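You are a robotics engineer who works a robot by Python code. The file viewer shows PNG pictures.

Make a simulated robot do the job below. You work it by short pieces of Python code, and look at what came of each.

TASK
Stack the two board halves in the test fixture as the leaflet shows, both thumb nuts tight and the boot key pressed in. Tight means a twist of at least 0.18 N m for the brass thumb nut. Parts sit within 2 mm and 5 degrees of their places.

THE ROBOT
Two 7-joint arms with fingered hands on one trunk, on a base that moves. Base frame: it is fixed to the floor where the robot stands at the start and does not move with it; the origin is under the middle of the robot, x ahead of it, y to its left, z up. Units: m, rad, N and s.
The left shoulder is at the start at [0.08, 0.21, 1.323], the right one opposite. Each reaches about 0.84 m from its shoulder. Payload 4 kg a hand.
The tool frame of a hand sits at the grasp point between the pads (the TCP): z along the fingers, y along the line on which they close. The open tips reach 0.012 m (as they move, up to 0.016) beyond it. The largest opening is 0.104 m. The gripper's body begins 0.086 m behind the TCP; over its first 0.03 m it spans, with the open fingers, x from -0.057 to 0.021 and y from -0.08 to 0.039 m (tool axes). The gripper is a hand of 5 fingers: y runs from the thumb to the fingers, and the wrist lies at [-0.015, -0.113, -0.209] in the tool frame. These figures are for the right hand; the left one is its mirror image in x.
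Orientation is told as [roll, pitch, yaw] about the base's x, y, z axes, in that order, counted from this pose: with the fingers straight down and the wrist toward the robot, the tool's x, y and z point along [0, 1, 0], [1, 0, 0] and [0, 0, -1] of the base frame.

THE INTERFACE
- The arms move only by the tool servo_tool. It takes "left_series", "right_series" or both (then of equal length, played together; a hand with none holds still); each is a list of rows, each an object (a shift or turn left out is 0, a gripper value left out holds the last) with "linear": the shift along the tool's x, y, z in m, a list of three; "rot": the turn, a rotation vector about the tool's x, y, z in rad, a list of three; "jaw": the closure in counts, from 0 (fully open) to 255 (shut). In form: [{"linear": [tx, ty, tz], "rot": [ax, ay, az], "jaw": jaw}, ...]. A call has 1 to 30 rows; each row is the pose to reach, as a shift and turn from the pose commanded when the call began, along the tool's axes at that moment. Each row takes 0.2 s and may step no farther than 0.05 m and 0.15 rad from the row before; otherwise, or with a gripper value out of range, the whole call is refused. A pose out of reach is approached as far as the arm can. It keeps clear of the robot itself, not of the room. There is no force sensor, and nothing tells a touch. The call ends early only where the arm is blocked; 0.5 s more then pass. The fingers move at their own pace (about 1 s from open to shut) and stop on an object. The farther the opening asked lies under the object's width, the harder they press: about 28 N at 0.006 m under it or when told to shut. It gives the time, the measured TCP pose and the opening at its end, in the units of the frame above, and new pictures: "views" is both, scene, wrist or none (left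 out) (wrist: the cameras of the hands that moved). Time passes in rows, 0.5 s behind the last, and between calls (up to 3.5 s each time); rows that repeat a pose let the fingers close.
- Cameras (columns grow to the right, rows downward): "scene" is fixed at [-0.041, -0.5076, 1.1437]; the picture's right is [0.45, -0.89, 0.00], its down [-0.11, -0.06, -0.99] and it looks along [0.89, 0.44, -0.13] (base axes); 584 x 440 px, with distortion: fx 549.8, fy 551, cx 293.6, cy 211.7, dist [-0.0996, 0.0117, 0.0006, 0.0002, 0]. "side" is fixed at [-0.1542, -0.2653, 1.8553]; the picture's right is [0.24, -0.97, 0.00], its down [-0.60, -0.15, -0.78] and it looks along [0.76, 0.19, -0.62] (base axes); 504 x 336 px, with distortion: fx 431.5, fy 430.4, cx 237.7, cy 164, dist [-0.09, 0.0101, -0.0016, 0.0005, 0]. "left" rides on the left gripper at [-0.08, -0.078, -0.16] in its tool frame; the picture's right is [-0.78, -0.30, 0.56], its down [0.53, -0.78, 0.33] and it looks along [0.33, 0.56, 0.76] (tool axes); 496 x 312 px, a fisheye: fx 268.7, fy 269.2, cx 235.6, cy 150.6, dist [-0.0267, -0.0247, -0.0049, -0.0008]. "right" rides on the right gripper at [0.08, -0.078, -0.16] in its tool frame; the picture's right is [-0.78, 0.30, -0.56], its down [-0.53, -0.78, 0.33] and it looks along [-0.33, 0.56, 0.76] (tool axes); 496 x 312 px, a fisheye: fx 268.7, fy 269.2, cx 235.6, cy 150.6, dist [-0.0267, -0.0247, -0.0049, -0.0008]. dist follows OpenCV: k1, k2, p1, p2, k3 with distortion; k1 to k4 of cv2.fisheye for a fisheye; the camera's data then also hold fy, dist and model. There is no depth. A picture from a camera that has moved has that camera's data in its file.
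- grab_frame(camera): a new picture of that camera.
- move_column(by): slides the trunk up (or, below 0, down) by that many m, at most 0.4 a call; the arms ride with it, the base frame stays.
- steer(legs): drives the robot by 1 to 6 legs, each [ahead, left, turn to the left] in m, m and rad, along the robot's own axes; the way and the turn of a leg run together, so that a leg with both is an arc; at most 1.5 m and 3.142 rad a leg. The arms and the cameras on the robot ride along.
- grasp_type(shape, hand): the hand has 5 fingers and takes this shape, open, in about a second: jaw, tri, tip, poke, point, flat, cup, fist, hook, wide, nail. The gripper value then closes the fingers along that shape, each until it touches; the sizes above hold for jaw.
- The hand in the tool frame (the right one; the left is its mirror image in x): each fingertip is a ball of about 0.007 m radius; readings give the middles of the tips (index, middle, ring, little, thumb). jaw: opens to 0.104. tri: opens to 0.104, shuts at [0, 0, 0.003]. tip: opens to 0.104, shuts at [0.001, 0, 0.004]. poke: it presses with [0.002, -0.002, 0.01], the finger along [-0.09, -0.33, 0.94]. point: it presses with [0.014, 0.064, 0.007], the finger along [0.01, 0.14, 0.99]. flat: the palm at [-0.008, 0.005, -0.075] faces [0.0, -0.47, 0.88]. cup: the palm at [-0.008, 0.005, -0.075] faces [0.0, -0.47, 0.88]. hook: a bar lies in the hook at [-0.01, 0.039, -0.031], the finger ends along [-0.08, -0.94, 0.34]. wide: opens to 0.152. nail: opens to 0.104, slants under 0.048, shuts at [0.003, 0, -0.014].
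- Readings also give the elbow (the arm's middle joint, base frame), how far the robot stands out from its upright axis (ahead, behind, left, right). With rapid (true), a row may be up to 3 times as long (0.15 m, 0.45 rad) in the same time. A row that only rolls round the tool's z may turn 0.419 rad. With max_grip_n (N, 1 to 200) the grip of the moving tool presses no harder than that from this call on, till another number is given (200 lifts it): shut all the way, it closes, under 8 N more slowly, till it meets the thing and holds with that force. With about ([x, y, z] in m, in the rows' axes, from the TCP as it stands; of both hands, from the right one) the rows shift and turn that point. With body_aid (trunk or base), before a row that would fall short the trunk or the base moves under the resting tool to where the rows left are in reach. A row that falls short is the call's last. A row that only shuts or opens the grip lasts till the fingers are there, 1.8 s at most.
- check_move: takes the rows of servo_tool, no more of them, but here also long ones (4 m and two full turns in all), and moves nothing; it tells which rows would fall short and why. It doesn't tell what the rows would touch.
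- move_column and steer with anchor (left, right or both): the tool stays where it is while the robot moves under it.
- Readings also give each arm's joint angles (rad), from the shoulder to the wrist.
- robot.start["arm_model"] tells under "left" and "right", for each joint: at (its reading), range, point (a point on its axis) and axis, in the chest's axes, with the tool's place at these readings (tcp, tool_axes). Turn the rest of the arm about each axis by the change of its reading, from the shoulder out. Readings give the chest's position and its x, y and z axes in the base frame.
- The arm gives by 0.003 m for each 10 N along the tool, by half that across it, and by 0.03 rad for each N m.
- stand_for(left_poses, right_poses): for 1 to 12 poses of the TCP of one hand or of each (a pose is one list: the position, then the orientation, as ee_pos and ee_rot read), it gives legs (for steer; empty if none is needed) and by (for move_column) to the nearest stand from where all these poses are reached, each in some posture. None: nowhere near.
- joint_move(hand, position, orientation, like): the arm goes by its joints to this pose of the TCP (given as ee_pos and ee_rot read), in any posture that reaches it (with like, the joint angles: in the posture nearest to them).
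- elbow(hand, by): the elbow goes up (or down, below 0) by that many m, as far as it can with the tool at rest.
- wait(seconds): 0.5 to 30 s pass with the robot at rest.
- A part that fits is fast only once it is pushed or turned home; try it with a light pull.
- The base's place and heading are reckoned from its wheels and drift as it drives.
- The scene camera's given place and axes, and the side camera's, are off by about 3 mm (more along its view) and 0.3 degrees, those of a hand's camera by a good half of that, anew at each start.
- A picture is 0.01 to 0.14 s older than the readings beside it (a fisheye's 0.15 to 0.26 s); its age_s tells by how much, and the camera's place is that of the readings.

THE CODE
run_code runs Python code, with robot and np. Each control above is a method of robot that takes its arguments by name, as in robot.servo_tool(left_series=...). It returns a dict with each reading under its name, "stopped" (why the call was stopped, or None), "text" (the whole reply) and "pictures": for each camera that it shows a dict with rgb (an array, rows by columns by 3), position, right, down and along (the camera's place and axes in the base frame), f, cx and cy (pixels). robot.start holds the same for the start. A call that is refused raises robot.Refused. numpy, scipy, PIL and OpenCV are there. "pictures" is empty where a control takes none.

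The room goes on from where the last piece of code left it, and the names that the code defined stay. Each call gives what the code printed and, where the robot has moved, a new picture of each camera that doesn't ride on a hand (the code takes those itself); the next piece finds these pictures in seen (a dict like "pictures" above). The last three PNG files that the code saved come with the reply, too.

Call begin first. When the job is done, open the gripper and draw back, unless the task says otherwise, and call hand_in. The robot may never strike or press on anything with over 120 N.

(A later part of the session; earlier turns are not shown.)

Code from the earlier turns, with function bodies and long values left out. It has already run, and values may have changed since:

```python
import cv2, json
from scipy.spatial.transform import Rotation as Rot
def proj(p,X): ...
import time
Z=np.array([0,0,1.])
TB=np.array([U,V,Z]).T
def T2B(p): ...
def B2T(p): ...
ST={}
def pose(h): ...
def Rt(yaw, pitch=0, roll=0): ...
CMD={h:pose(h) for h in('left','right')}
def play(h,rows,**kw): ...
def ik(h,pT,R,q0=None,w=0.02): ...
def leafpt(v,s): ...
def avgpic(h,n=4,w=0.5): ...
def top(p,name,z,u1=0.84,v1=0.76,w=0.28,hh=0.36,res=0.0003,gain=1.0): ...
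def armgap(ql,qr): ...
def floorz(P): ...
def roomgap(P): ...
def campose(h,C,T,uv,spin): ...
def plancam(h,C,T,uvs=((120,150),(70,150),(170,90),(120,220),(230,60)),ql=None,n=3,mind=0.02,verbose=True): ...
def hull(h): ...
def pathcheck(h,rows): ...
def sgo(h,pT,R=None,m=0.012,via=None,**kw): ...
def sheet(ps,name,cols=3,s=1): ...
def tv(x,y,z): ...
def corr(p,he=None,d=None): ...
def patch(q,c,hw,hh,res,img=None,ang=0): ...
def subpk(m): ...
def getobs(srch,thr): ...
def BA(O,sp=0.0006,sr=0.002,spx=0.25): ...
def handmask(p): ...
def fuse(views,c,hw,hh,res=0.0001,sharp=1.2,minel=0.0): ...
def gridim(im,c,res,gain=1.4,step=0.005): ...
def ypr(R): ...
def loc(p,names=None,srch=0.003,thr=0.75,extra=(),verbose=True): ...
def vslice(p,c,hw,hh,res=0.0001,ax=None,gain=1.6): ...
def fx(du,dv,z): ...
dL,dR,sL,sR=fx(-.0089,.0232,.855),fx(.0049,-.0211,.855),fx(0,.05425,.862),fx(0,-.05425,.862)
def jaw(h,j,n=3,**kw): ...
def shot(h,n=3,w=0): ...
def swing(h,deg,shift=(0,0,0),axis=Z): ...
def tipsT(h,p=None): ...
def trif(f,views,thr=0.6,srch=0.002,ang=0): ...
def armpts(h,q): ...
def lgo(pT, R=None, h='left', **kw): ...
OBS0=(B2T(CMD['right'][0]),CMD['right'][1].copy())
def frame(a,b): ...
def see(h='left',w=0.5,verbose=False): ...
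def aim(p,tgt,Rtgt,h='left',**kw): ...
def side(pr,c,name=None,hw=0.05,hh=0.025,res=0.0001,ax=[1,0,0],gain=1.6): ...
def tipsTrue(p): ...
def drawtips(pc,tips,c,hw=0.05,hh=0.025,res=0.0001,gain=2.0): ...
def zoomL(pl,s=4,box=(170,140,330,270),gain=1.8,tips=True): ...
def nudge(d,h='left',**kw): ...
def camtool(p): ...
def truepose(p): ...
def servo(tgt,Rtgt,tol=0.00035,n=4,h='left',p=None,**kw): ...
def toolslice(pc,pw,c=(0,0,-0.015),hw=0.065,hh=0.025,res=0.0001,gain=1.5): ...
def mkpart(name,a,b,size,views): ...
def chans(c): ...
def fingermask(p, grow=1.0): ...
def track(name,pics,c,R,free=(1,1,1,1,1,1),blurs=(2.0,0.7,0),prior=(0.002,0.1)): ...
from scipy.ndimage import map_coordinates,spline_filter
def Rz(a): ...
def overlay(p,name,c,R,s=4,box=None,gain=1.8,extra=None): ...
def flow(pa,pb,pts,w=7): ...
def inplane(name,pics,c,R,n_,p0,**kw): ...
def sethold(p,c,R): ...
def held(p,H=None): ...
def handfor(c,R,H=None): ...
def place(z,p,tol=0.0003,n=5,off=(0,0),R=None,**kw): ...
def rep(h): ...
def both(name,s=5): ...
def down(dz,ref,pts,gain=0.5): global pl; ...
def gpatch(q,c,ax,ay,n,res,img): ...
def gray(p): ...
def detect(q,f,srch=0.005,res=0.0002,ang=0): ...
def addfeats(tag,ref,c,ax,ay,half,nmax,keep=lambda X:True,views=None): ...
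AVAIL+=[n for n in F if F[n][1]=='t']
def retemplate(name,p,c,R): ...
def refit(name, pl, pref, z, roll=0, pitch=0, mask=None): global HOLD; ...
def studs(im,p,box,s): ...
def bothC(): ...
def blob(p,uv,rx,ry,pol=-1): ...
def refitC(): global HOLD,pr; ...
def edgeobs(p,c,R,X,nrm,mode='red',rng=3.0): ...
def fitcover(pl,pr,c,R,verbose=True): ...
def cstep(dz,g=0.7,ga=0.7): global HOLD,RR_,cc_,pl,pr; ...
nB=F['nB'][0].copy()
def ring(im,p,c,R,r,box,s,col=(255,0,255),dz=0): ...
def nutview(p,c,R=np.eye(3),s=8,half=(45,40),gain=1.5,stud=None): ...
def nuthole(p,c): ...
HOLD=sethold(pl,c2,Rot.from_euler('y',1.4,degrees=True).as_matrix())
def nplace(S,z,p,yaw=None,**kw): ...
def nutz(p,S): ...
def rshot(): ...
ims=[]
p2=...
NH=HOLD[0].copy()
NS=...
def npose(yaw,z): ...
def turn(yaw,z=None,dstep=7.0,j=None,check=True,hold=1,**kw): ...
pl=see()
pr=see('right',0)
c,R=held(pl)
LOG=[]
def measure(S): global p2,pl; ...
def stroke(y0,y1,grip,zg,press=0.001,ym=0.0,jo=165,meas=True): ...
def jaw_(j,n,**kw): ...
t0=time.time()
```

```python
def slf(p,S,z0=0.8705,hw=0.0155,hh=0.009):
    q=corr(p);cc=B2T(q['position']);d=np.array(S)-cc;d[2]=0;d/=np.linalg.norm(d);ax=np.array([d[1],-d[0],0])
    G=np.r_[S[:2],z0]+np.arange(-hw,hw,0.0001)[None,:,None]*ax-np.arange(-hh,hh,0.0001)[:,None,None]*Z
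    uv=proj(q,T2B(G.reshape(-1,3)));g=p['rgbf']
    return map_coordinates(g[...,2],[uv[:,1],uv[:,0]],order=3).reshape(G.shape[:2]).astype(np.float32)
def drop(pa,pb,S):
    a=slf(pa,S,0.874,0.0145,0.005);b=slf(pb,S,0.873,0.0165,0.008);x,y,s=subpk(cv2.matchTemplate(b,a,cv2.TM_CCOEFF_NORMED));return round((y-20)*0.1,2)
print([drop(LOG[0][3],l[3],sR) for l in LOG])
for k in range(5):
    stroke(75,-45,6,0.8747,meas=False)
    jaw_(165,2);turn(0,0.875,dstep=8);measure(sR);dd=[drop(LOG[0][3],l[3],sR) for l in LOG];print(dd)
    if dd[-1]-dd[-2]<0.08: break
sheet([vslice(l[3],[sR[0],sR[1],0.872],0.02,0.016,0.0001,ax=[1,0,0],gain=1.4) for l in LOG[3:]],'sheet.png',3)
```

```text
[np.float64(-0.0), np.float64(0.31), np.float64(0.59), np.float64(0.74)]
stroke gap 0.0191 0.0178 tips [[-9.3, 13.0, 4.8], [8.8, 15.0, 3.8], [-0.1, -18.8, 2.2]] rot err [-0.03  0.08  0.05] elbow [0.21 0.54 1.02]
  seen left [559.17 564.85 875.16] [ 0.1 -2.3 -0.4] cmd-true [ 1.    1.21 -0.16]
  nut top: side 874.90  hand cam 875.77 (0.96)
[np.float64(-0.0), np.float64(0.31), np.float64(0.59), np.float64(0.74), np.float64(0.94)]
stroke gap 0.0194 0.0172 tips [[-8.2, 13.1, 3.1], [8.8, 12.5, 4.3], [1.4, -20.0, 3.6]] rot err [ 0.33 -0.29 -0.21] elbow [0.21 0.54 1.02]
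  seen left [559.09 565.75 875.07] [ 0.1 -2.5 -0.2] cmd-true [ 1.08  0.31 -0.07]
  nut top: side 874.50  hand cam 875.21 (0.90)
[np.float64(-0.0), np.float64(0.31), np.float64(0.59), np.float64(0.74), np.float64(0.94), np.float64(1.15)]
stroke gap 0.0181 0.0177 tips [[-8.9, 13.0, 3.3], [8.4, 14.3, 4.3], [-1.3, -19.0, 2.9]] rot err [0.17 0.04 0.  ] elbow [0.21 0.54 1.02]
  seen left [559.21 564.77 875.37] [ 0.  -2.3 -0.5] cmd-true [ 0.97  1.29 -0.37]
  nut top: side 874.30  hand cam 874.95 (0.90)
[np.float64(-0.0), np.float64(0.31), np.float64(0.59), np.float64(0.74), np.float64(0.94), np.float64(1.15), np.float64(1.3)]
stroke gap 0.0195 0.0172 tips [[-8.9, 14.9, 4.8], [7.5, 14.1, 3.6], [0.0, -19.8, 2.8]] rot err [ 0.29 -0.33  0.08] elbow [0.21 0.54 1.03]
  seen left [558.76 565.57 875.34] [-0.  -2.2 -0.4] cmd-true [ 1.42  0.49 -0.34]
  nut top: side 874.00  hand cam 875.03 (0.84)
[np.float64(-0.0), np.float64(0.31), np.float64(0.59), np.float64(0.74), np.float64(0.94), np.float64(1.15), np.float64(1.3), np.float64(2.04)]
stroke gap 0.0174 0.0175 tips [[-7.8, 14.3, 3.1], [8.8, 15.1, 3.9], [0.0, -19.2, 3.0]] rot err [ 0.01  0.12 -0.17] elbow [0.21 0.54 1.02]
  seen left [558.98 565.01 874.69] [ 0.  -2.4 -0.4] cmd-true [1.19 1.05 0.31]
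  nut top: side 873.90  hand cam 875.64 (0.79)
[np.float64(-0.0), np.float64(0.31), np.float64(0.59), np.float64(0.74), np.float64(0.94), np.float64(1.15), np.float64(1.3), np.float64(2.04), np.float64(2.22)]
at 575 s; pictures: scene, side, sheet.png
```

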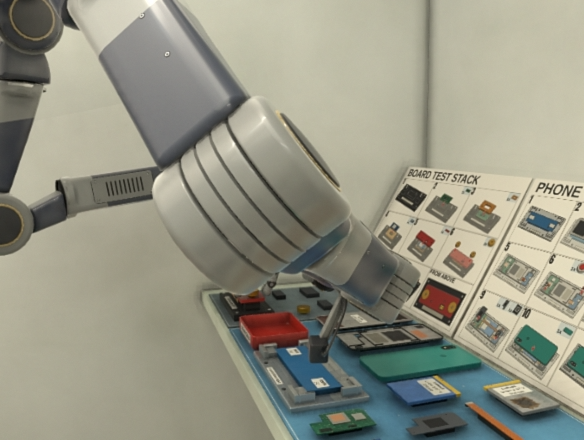

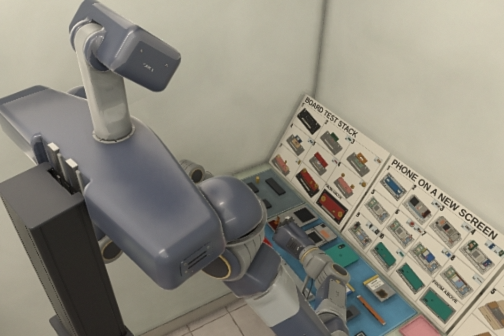

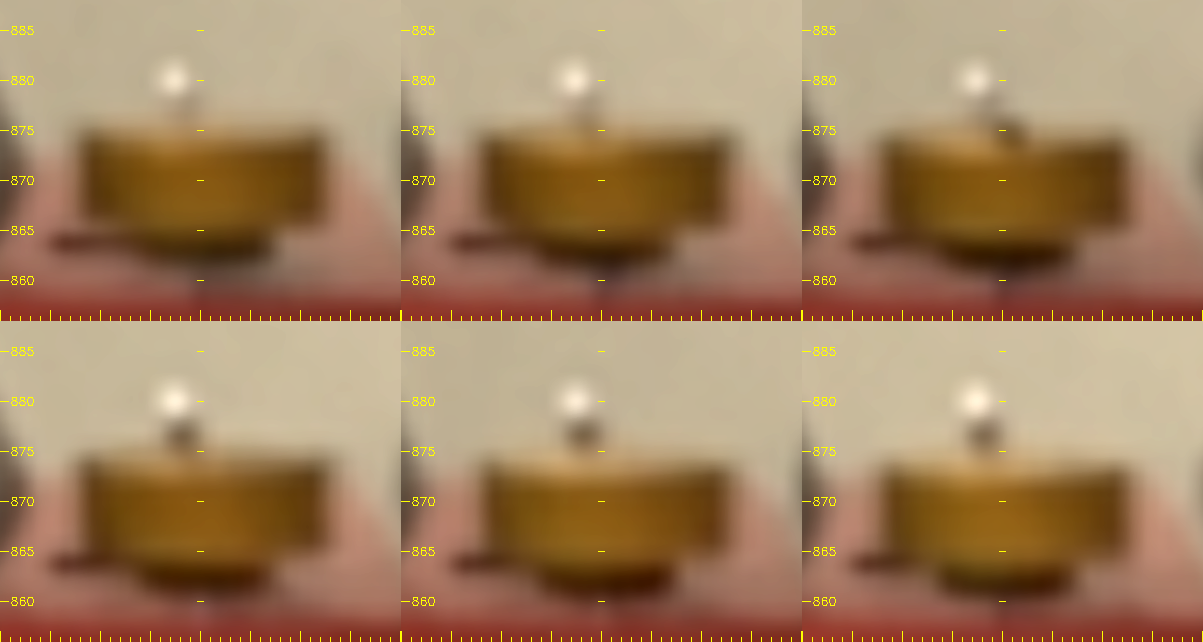

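```python
def lag(p):
    t,R=truepose(p);return np.degrees(B2T(Rot.from_matrix(R@CMD['left'][1].T).as_rotvec()))
def slow(y0,y1,grip,zg,dy=20,press=0.0005,close=True):
    global pl
    if close:
        jaw_(165,2);turn(y0,zg,dstep=8);jaw_(255,1,max_grip_n=grip)
    out=[]
    for y in np.arange(y0,y1-0.1,-dy):
        if y!=y0: turn(y,zg-press,dstep=5,check=False)
        pl=shot('left',2,0.5);loc(pl,AVAIL,verbose=False,srch=0.004);t=np.array(ST['left_fingertips'])*1000
        print(y,'lag',lag(pl).round(2),'read',np.degrees(B2T(Rot.from_matrix(pose('left')[1]@CMD['left'][1].T).as_rotvec()))[2].round(2),'gap',ST['left_finger_gap'],'tips',t[[0,1,4]].round(1).tolist());out.append(pl)
    return out
SQ=slow(75,-45,6,0.8747)
def fixedcrop(p,s=5): return np.clip(cv2.resize(p['rgb'][155:245,205:295],None,fx=s,fy=s,interpolation=cv2.INTER_CUBIC)*1.7,0,255).astype(np.uint8)
sheet([fixedcrop(p,4) for p in SQ],'sheet.png',4)
jaw_(165,2);turn(0,0.875,dstep=8);measure(sR);print([drop(LOG[-2][3],l[3],sR) for l in LOG[-3:]])
```

```text
75.0 lag [-0.01 -0.11 -0.18] read -0.15 gap 0.0165 tips [[-9.3, 14.9, 3.5], [8.6, 15.6, 4.0], [1.2, -19.4, 3.2]]
55.0 lag [-0.1   0.12  0.23] read 0.1 gap 0.0164 tips [[-7.2, 14.6, 3.2], [8.6, 15.2, 4.1], [-1.5, -19.3, 3.1]]
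35.0 lag [0.31 0.13 0.26] read 0.34 gap 0.0156 tips [[-8.6, 14.2, 4.6], [8.6, 15.2, 4.1], [1.3, -18.6, 3.5]]
15.0 lag [ 0.22 -0.23 -0.19] read -0.12 gap 0.0169 tips [[-8.6, 14.2, 4.6], [8.6, 15.2, 4.1], [-0.6, -19.1, 3.5]]
-5.0 lag [0.1  0.02 0.21] read 0.22 gap 0.017 tips [[-8.6, 14.2, 4.6], [8.6, 15.2, 4.1], [-0.6, -19.1, 3.5]]
-25.0 lag [-0.15 -0.41  0.  ] read -0.12 gap 0.017 tips [[-9.5, 15.3, 3.1], [8.6, 15.2, 4.1], [-0.6, -19.1, 3.5]]
-45.0 lag [ 0.13 -0.51  0.27] read 0.3 gap 0.017 tips [[-9.4, 13.7, 4.5], [8.6, 15.2, 4.1], [-0.6, -19.1, 3.5]]
  seen left [559.5  565.28 875.14] [ 0.3 -2.2 -0.3] cmd-true [ 0.67  0.78 -0.14]
  nut top: side 873.70  hand cam 875.31 (0.58)
[np.float64(-0.13), np.float64(0.0), np.float64(0.1)]
at 593 s; pictures: scene, side, sheet.png
```

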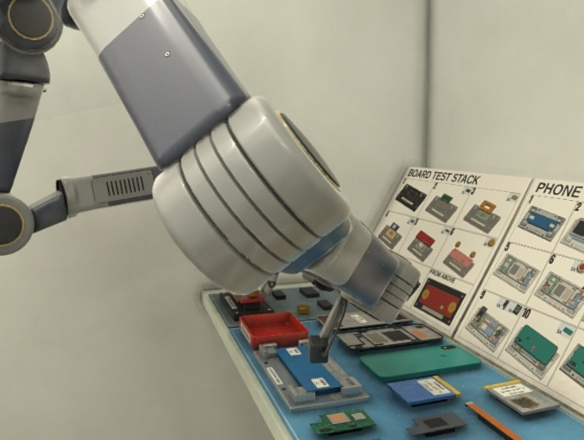

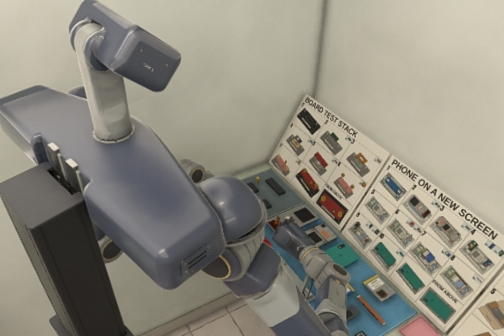

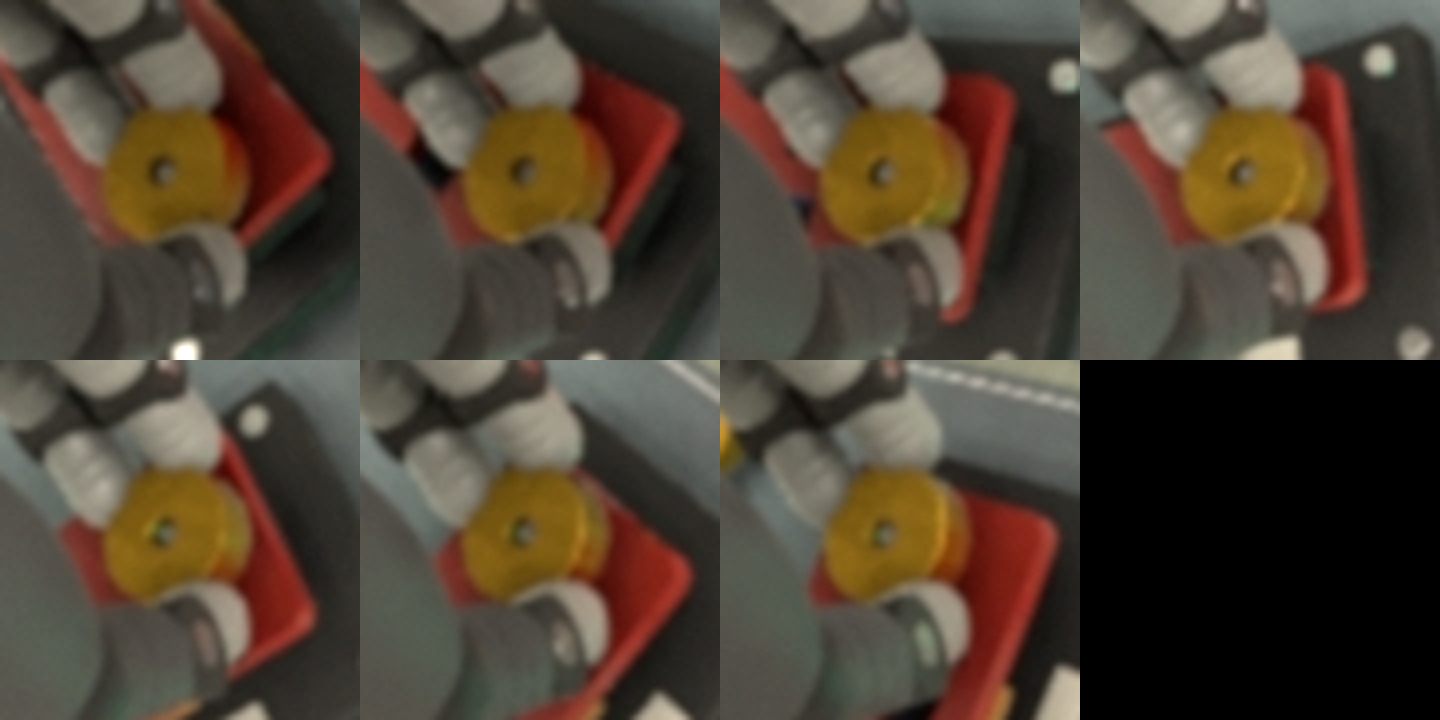

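```python
ims=[]
for k in range(2):
    SQ=slow(75,-45,6,0.8745,dy=30);ims+=[fixedcrop(p,3) for p in SQ]
    jaw_(165,2);turn(0,0.875,dstep=8);measure(sR);print([drop(LOG[-2][3],l[3],sR) for l in LOG[-4:]])
sheet(ims,'sheet.png',5)
sheet([vslice(l[3],[sR[0],sR[1],0.868],0.025,0.02,0.0001,ax=[1,0,0],gain=1.4) for l in (LOG[0],LOG[-3],LOG[-1])],'side.png',3)
```

```text
75.0 lag [ 0.08 -0.21 -0.04] read -0.03 gap 0.0137 tips [[-10.0, 13.6, 4.5], [8.8, 15.3, 4.0], [-0.1, -18.3, 3.9]]
45.0 lag [-0.17  0.17  0.27] read 0.3 gap 0.014 tips [[-8.6, 13.6, 4.0], [8.8, 15.3, 4.0], [-0.1, -18.5, 4.0]]
15.0 lag [-0.1  0.1  0.1] read 0.16 gap 0.0146 tips [[-9.6, 14.1, 5.3], [8.8, 15.3, 4.0], [-0.1, -18.5, 4.0]]
-15.0 lag [ 0.29 -0.2  -0.14] read -0.13 gap 0.0146 tips [[-9.5, 13.9, 3.8], [9.9, 16.0, 4.6], [1.4, -18.3, 3.3]]
-45.0 lag [-0.29 -0.27  0.06] read 0.0 gap 0.0145 tips [[-8.7, 12.3, 3.5], [9.1, 15.3, 3.7], [-1.0, -18.2, 4.1]]
  seen left [558.35 565.63 875.84] [ 0.3 -2.2 -0.5] cmd-true [ 1.82  0.43 -0.84]
  nut top: side 873.50  hand cam 875.25 (0.61)
[np.float64(-0.2), np.float64(-0.08), np.float64(-0.0), np.float64(0.34)]
75.0 lag [-0.03 -0.1  -0.08] read -0.2 gap 0.0181 tips [[-9.4, 13.8, 4.4], [8.5, 14.5, 4.0], [0.6, -20.3, 2.8]]
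45.0 lag [-0.02  0.04  0.  ] read 0.01 gap 0.0171 tips [[-9.4, 13.8, 4.4], [8.4, 14.7, 3.8], [-0.1, -18.5, 3.4]]
15.0 lag [0.28 0.02 0.27] read 0.4 gap 0.0177 tips [[-9.4, 13.8, 4.4], [8.4, 14.7, 3.8], [0.2, -20.5, 3.2]]
-15.0 lag [ 0.03 -0.31  0.05] read -0.03 gap 0.0178 tips [[-9.4, 13.8, 4.4], [8.4, 14.7, 3.8], [0.2, -20.5, 3.2]]
-45.0 lag [ 0.08 -0.07 -0.1 ] read -0.17 gap 0.0177 tips [[-8.2, 12.9, 4.2], [7.9, 13.0, 4.1], [0.2, -20.5, 3.2]]
  seen left [558.58 565.61 874.85] [-0.1 -2.2 -0.3] cmd-true [1.59 0.45 0.15]
  nut top: side 873.40  hand cam 875.06 (0.45)
[np.float64(-0.33), np.float64(-0.23), np.float64(0.0), np.float64(0.2)]
at 628 s; pictures: scene, side, sheet.png, side.png
```

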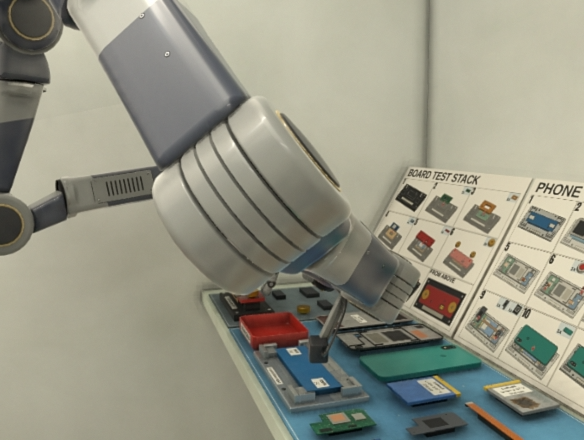

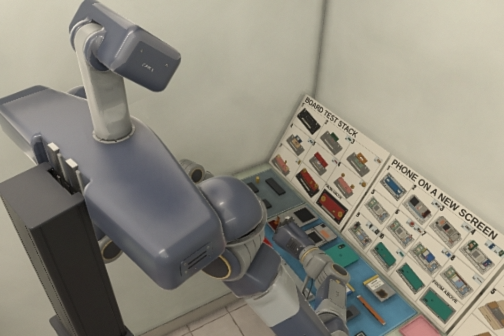

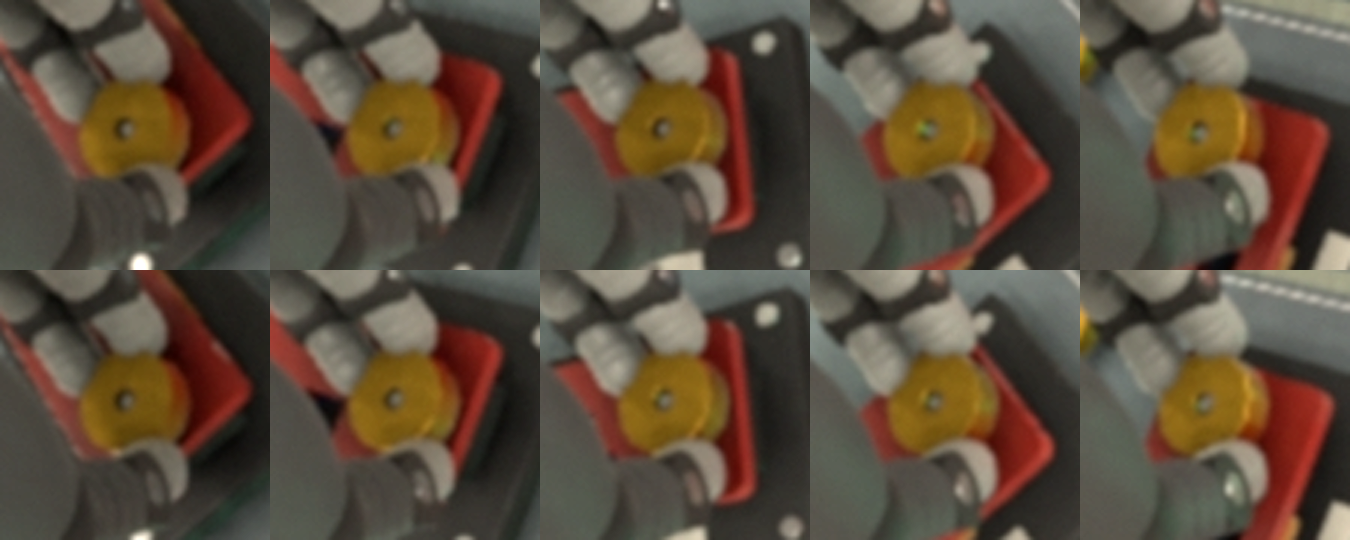

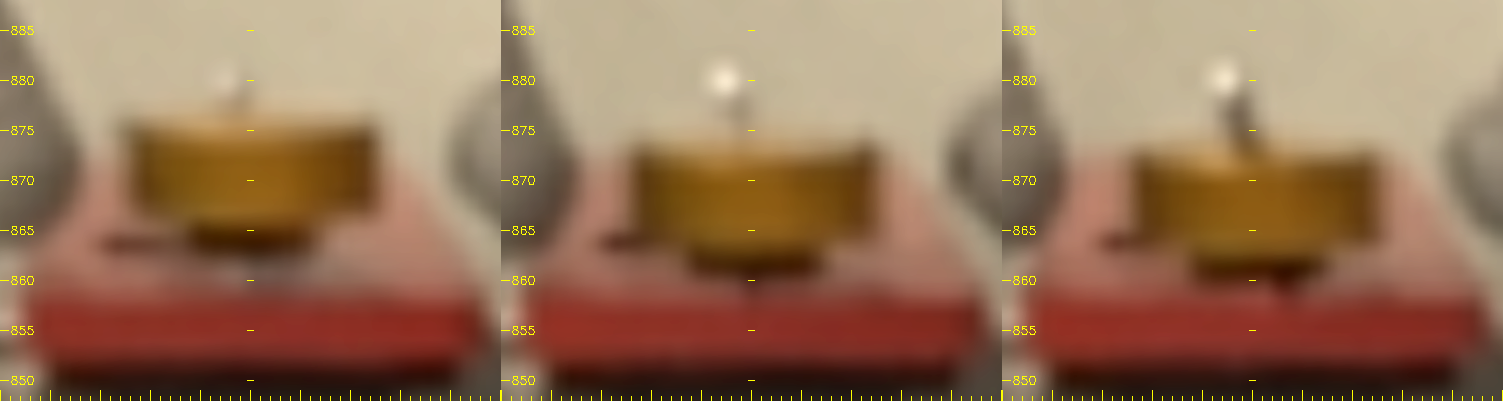

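```python
ims=[]
for k in range(2):
    SQ=slow(75,-45,6,0.8742,dy=30,press=0.0003);ims+=[fixedcrop(p,3) for p in SQ]
    jaw_(165,2);turn(0,0.875,dstep=8);measure(sR);print([drop(LOG[-2][3],l[3],sR) for l in LOG[-4:]])
sheet(ims,'sheet.png',5)
sheet([vslice(l[3],[sR[0],sR[1],0.868],0.025,0.02,0.0001,ax=[1,0,0],gain=1.4) for l in (LOG[-3],LOG[-2],LOG[-1])],'side.png',3)
```

```text
75.0 lag [-0.08 -0.03 -0.07] read -0.14 gap 0.0167 tips [[-9.0, 14.7, 3.9], [8.3, 14.9, 4.1], [0.0, -18.5, 2.6]]
45.0 lag [-0.06 -0.13 -0.06] read -0.05 gap 0.0175 tips [[-10.1, 14.8, 5.0], [8.3, 14.9, 4.1], [0.0, -18.5, 2.6]]
15.0 lag [-0.12 -0.24  0.22] read 0.38 gap 0.0171 tips [[-8.9, 13.6, 4.8], [8.4, 15.4, 3.7], [0.9, -17.6, 2.5]]
-15.0 lag [0.04 0.   0.3 ] read 0.19 gap 0.0169 tips [[-8.9, 13.6, 4.8], [8.3, 14.5, 3.8], [0.1, -18.7, 2.7]]
-45.0 lag [ 0.06 -0.2  -0.01] read -0.05 gap 0.0171 tips [[-9.5, 12.6, 4.1], [8.3, 14.5, 3.8], [-0.3, -19.2, 3.6]]
  seen left [558.57 566.35 875.02] [ 0.2 -2.5 -0.5] cmd-true [ 1.61 -0.28 -0.02]
  nut top: side 873.20  hand cam 875.26 (0.46)
[np.float64(-0.35), np.float64(-0.19), np.float64(0.0), np.float64(0.13)]
75.0 lag [0.21 0.28 0.06] read 0.11 gap 0.0177 tips [[-8.7, 15.4, 3.7], [8.6, 14.7, 3.9], [-0.2, -18.5, 2.8]]
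45.0 lag [-0.01  0.17  0.31] read 0.42 gap 0.0168 tips [[-8.7, 15.4, 3.7], [8.0, 15.0, 3.7], [-0.2, -18.5, 2.8]]
15.0 lag [0.07 0.2  0.42] read 0.45 gap 0.0177 tips [[-8.7, 15.4, 3.7], [7.9, 14.1, 3.1], [0.2, -18.6, 2.6]]
-15.0 lag [ 0.2  -0.17  0.33] read 0.31 gap 0.0168 tips [[-9.8, 14.4, 4.8], [9.0, 14.6, 4.4], [-0.5, -17.4, 3.0]]
-45.0 lag [-0.09 -0.19  0.15] read 0.11 gap 0.0168 tips [[-9.4, 13.6, 4.3], [8.8, 14.6, 4.5], [0.2, -18.9, 3.2]]
  seen left [557.6  565.9  875.46] [ 0.3 -2.4 -0.5] cmd-true [ 2.58  0.16 -0.46]
  nut top: side 873.10  hand cam 873.55 (0.31)
[np.float64(-0.33), np.float64(-0.11), np.float64(0.0), np.float64(0.04)]
at 662 s; pictures: scene, side, sheet.png, side.png
```

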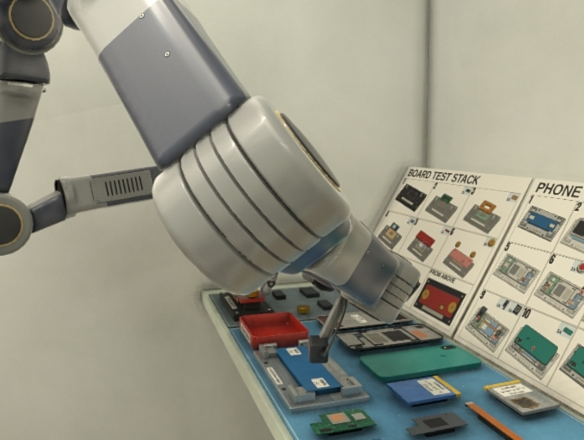

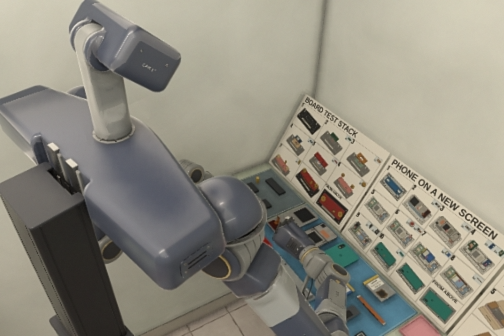

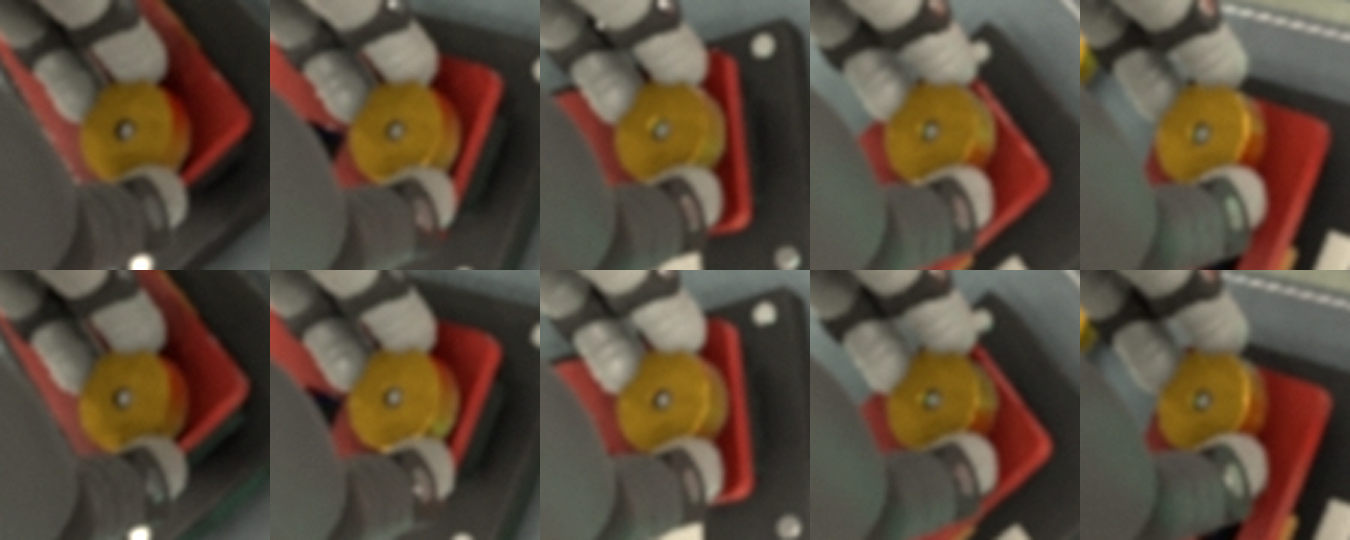

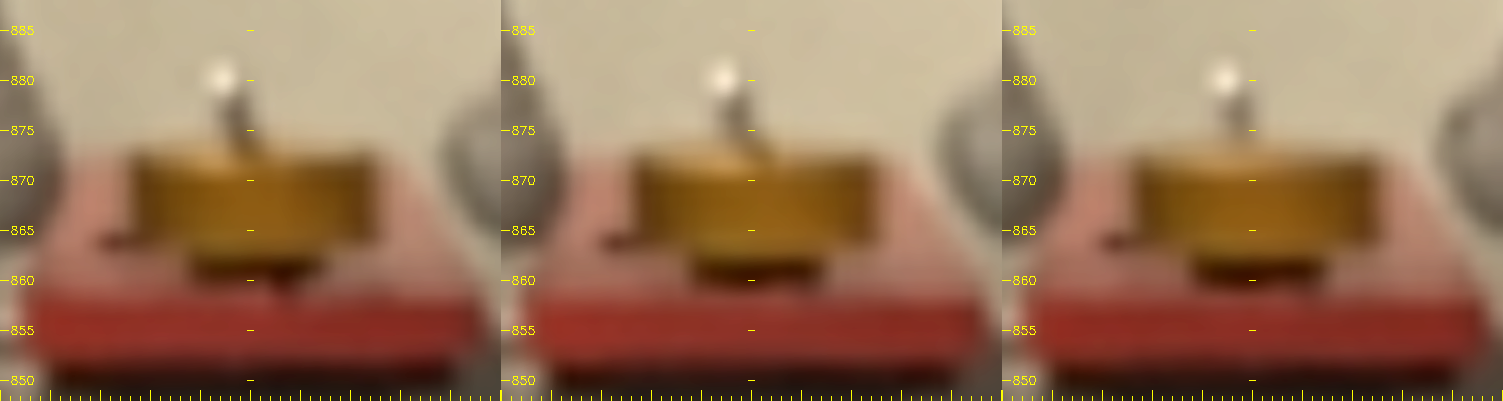

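```python
SQ=slow(60,-40,14,0.8730,dy=10,press=0.0)
sheet([fixedcrop(p,3) for p in SQ],'sheet.png',6)
l1=lag(pl);jaw_(165,3);pl=see(w=0.5);print('loaded',l1.round(2),'released',lag(pl).round(2))
turn(0,0.875,dstep=8);measure(sR);print([drop(LOG[-2][3],l[3],sR) for l in LOG[-4:]])
```

```text
60.0 lag [ 0.12 -0.09  0.34] read 0.31 gap 0.0177 tips [[-9.3, 15.3, 4.1], [7.5, 13.0, 3.1], [-0.1, -17.7, 1.5]]
50.0 lag [0.28 0.18 0.25] read 0.35 gap 0.0184 tips [[-8.2, 14.7, 3.9], [10.7, 12.0, 2.9], [-2.1, -18.4, 1.8]]
40.0 lag [ 0.04 -0.07  0.34] read 0.42 gap 0.0179 tips [[-10.1, 15.6, 3.1], [9.9, 12.7, 3.1], [-2.5, -17.6, 2.9]]
30.0 lag [-0.02 -0.1   0.23] read 0.28 gap 0.0182 tips [[-10.1, 15.6, 3.1], [9.9, 12.7, 3.1], [-1.1, -18.3, 2.2]]
20.0 lag [0.13 0.14 0.34] read 0.38 gap 0.0183 tips [[-10.1, 15.6, 3.1], [9.9, 12.7, 3.1], [0.5, -17.3, 2.1]]
10.0 lag [ 0.17 -0.14  0.46] read 0.53 gap 0.0183 tips [[-10.1, 15.6, 3.1], [9.9, 12.7, 3.1], [0.5, -17.3, 2.1]]
0.0 lag [ 0.15 -0.23  0.41] read 0.45 gap 0.0183 tips [[-10.1, 15.6, 3.1], [8.9, 12.2, 4.1], [0.5, -17.3, 2.1]]
-10.0 lag [ 0.03 -0.27  0.93] read 0.93 gap 0.0183 tips [[-10.1, 15.6, 3.1], [8.8, 11.9, 3.6], [0.5, -17.3, 2.1]]
-20.0 lag [ 0.27 -0.43  0.62] read 0.62 gap 0.0183 tips [[-9.4, 14.3, 4.7], [8.8, 11.9, 3.6], [-1.2, -18.0, 1.5]]
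-30.0 lag [ 0.27 -0.46  0.63] read 0.55 gap 0.0155 tips [[-8.6, 14.9, 4.4], [9.1, 9.9, 2.7], [3.9, -15.9, 1.6]]
-40.0 lag [ 0.25 -0.87  0.77] read 0.65 gap 0.0141 tips [[-7.7, 15.9, 4.8], [9.4, 9.4, 2.2], [1.2, -15.3, 1.3]]
  seen left [556.98 565.27 873.65] [-39.7  -2.5  -0.3] cmd-true [ 2.56 -0.38 -0.65]
loaded [ 0.25 -0.87  0.77] released [-0.02 -0.19  0.26]
  seen left [557.72 565.77 874.68] [ 0.1 -2.3 -0.4] cmd-true [2.46 0.29 0.32]
  nut top: side 872.70  hand cam 875.14 (0.40)
[np.float64(-0.14), np.float64(-0.01), np.float64(0.0), np.float64(0.14)]
at 684 s; pictures: scene, side, sheet.png
```

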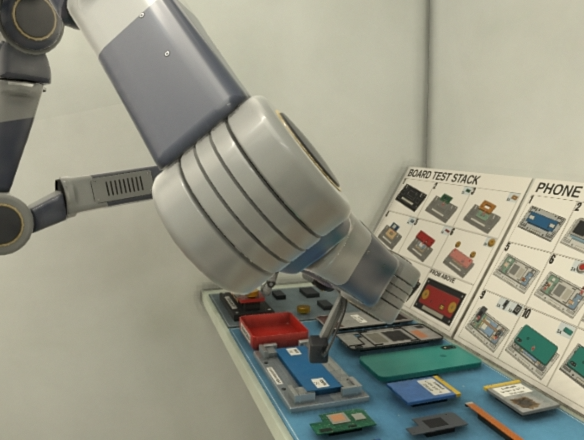

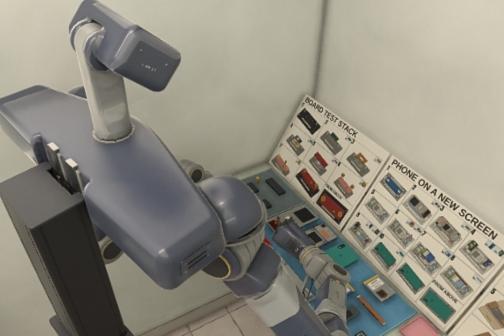

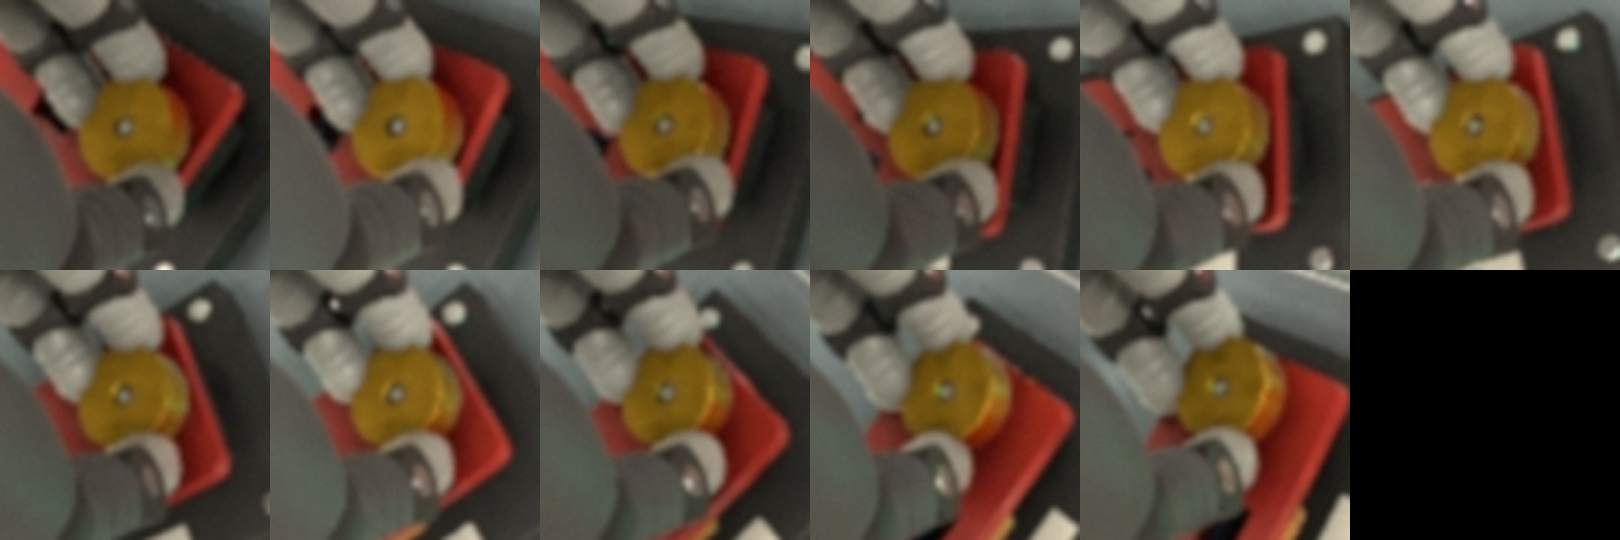

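```python
jaw_(165,1);turn(40,0.8730,dstep=8);turn(25,0.8730,dstep=5);pl=see();print('free',lag(pl).round(2))
jaw_(255,1,max_grip_n=16)
SQ=slow(25,-5,16,0.8730,dy=5,press=0.0,close=False)
sheet([fixedcrop(p,3) for p in SQ],'sheet.png',4)
l1=lag(pl);jaw_(165,3);pl=see(w=0.5);print('loaded',l1.round(2),'released',lag(pl).round(2))
turn(0,0.875,dstep=8);measure(sR);print([drop(LOG[-2][3],l[3],sR) for l in LOG[-4:]])
```

```text
seen left [558.35 567.39 873.  ] [25.  -2.1 -0.5] cmd-true [ 1.77 -0.49  0.  ]
free [-0.19  0.21 -0.11]
25.0 lag [-0.19  0.21 -0.02] read 0.07 gap 0.0167 tips [[-9.1, 12.6, 3.5], [8.9, 14.7, 4.6], [-1.1, -18.0, 2.3]]
20.0 lag [-0.26 -0.09  0.2 ] read 0.19 gap 0.0165 tips [[-8.4, 12.5, 4.8], [9.1, 14.1, 4.1], [-1.8, -18.7, 2.8]]
15.0 lag [-0.28 -0.01  0.2 ] read 0.21 gap 0.0153 tips [[-10.5, 13.5, 3.7], [8.7, 13.4, 3.4], [-1.9, -18.1, 2.2]]
10.0 lag [-0.16  0.17  0.7 ] read 0.74 gap 0.0154 tips [[-8.7, 13.4, 3.9], [8.7, 13.4, 3.4], [-1.6, -17.4, 3.3]]
5.0 lag [-0.1  -0.26  0.38] read 0.36 gap 0.015 tips [[-9.5, 13.2, 3.5], [8.4, 12.4, 4.5], [4.0, -18.7, 1.4]]
0.0 lag [ 0.05 -0.24  0.57] read 0.55 gap 0.0154 tips [[-8.4, 14.2, 4.6], [8.9, 12.0, 3.2], [2.1, -17.4, 2.0]]
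-5.0 lag [ 0.01 -0.24  0.4 ] read 0.45 gap 0.0154 tips [[-8.4, 14.2, 4.6], [8.5, 10.3, 2.8], [0.1, -18.6, 1.6]]
  seen left [558.89 565.61 873.24] [-4.8 -2.5 -0.5] cmd-true [ 1.25  0.28 -0.24]
loaded [ 0.01 -0.24  0.4 ] released [-0.09 -0.09  0.16]
  seen left [559.03 566.48 874.78] [ 0.1 -2.3 -0.5] cmd-true [ 1.14 -0.42  0.22]
  nut top: side 872.80  hand cam 874.12 (0.32)
[np.float64(-0.12), np.float64(-0.13), np.float64(0.0), np.float64(0.02)]
at 700 s; pictures: scene, side, sheet.png
```

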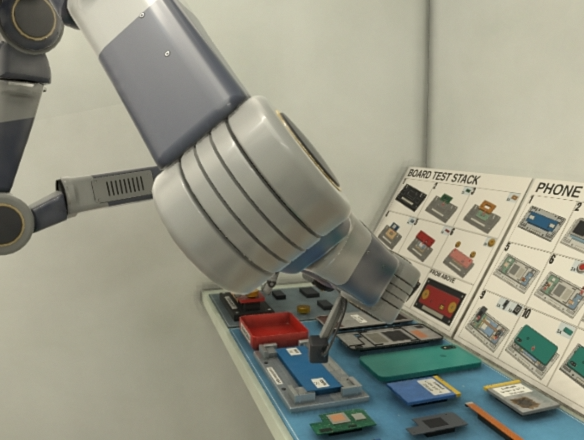

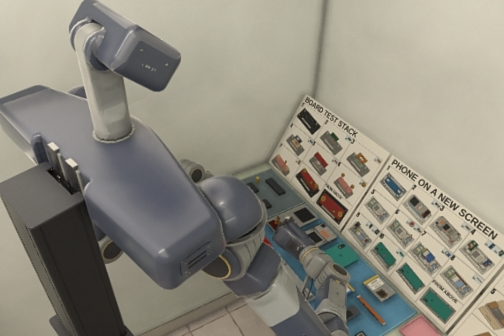

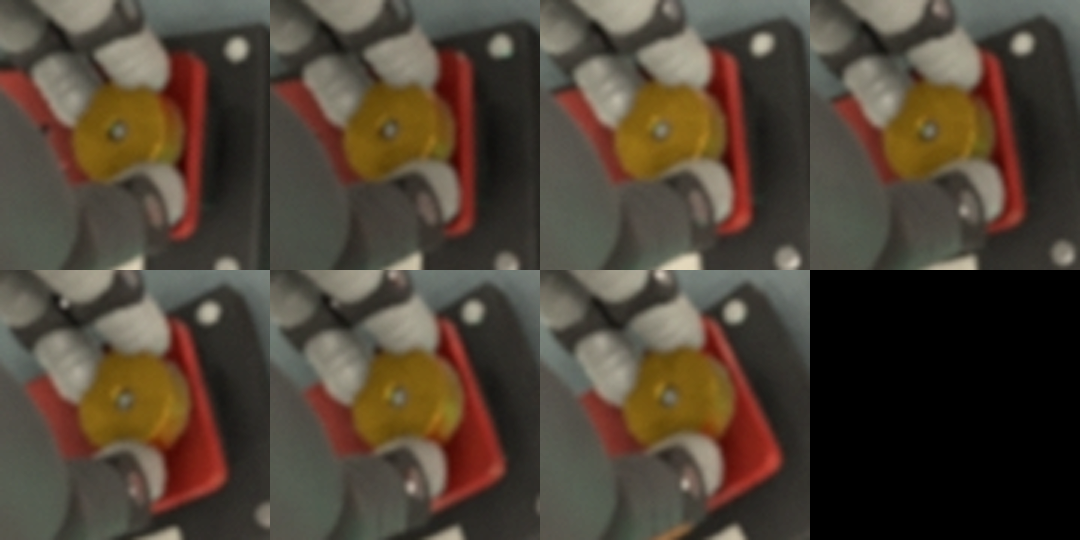

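```python
nudge([0,0,40],step=0.008)
AVAIL.remove('nB');AVAIL+=['kch3','kch4','kcw']
pl=see(verbose=True);AVAIL=[n for n in AVAIL if n[0]!='k']
Rg=Rt(0,-2.0,0)
lgo([0.658,0.557,0.905],Rg);pl=see(verbose=True);print(nuthole(pl,nB),nB)
tg=nB+[0.0025,0.0,0];tg[2]=0.855
pl=servo(tg,Rg,p=pl,tol=0.0007,n=2,step=0.008);print(tipsTrue(pl)[[0,1,4]],ST['left_finger_gap'])
tg[2]=0.8362
pl=servo(tg,truepose(pl)[1],p=pl,tol=0.0006,n=3,step=0.003);print(tipsTrue(pl)[[0,1,4]])
a0=nutview(pl,nB,s=5)
jaw('left',255,n=1,max_grip_n=6)
pl=see(w=1.0);N1=pl;c1,sc=nuthole(pl,nB);print(c1,sc,ST['left_finger_gap'])
HOLD=sethold(pl,c1,np.eye(3));print(HOLD[0])
nudge([0,0,5],step=0.002);pl=see(w=1.5);c,R=held(pl);print(nuthole(pl,c)[0]-c,ST['left_finger_gap'])
sheet([a0,nutview(N1,c1,s=5),nutview(pl,c,R,s=5)],'sheet.png',3)
```

```text
loc left [-0.39 -1.32 -0.68] [-0.02 -0.01  0.01] {'s2': 0.1, 's3': 0.1, 's4': 0.73, 'lf0': 0.21, 'lf1': 0.35, 'lf2': 0.06, 'lf3': 0.16, 'lf4': 0.12, 'lf5': 0.23, 'lf6': 0.03, 'lf7': 0.12, 'lf8': 0.05, 'lf9': 0.14, 'lf10': 0.11, 'lf11': 0.23, 'ph0': 0.19, 'ph1': 0.03, 'ph2': 0.14, 'ph3': 0.13, 'ph4': 0.44, 'ph5': 0.2, 'kch3': 0.48}
  seen left [558.53 566.29 915.49] [ 0.  -2.3 -0.5] cmd-true [ 1.64 -0.23 -0.49]
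loc left [ 0.92 -0.34  0.63] [-0.04 -0.02  0.01] {'s2': 0.31, 'lf1': 0.18, 'lf2': 0.1, 'lf3': 0.17, 'lf4': 0.16, 'lf5': 0.07, 'lf6': 0.06, 'lf7': 0.1, 'lf9': 0.08, 'lf10': 0.27, 'lf11': 0.31, 'ph0': 0.12, 'ph1': 0.4, 'ph2': 0.25, 'ph3': 0.17, 'ph4': 0.24, 'ph5': 0.16}
  seen left [656.1  557.04 905.06] [ 0.  -1.9 -0. ] cmd-true [ 1.9  -0.04 -0.06]
(array([0.6548, 0.5566, 0.8364]), np.float32(0.9583553)) [0.655  0.5566 0.8364]
  seen left [657.64 557.   854.76] [ 0.  -2.1 -0.1] cmd-true [ 1.76 -0.41  0.18]
[[0.6837 0.5493 0.8516]
 [0.6838 0.5664 0.8524]
 [0.6318 0.5568 0.8511]] 0.0365
  seen left [657.48 556.11 836.91] [ 0. -2. -0.] cmd-true [ 1.78  0.11 -0.54]
  seen left [657.45 556.13 836.85] [ 0.  -1.9 -0. ] cmd-true [ 1.83  0.6  -1.19]
  seen left [657.56 556.67 836.73] [ 0.1 -2.4 -0.2] cmd-true [ 1.77  0.56 -1.71]
[[0.6836 0.549  0.8337]
 [0.6838 0.5661 0.8345]
 [0.6318 0.5568 0.8327]]
left jaw 255 gap 0.0 [[-0.009, 0.0029, 0.0044], [0.0085, 0.0035, 0.0041], [0.0249, -0.0071, -0.0552], [0.0359, -0.0072, -0.0626], [0.0, -0.0063, 0.0036]]
  seen left [657.19 556.97 835.59] [ 0.  -2.4 -0.2] cmd-true [ 2.14  0.26 -0.58]
[0.6574 0.5592 0.8364] 0.6544393 0.0
[ 0.0022  0.0002 -0.0008]
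  seen left [657.09 557.09 840.71] [ 0.1 -2.4 -0.1] cmd-true [ 2.24  0.14 -0.7 ]
[ 0. -0.  0.] 0.0
at 716 s; pictures: scene, side, sheet.png
```

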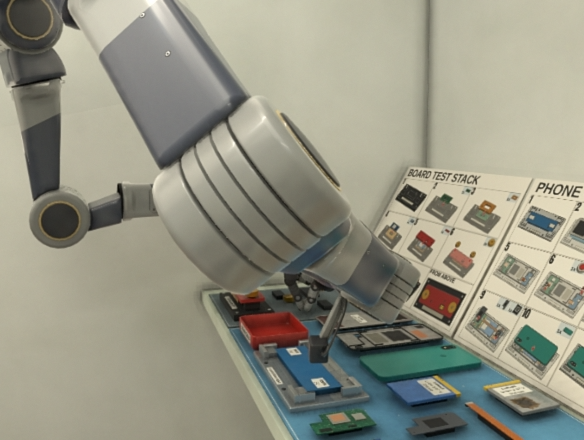

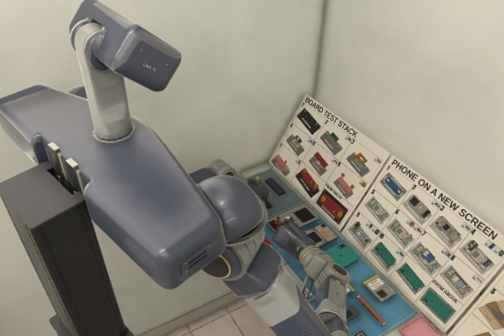

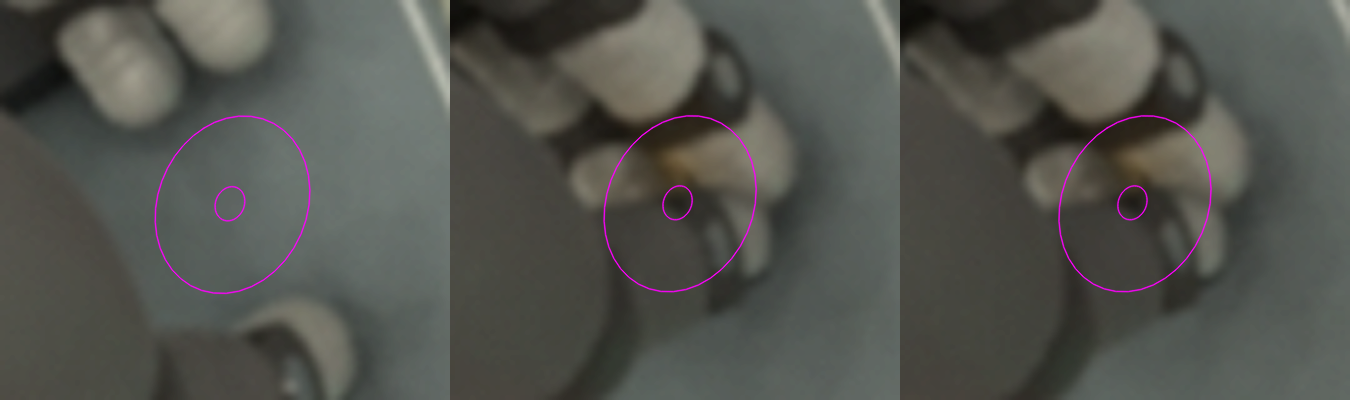

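```python
import inspect
from PIL import Image
ims=[]
for c in ['left','right','scene','side']:
    r=robot.grab_frame(camera=c)
    p=r['pictures'][c]
    im=Image.fromarray(p['rgb'].astype('uint8'))
    ims.append(im)
W=Image.new('RGB',(1984,624))
W.paste(ims[0].resize((992,624),Image.BICUBIC),(0,0));W.paste(ims[1].resize((992,624),Image.BICUBIC),(992,0))
W.save('a.png')
ims[2].crop((200,220,420,370)).resize((1100,750),Image.BICUBIC).save('b.png')
ims[3].resize((1260,840),Image.BICUBIC).save('c.png')
```

```text
at 716 s; pictures: a.png, b.png, c.png
```

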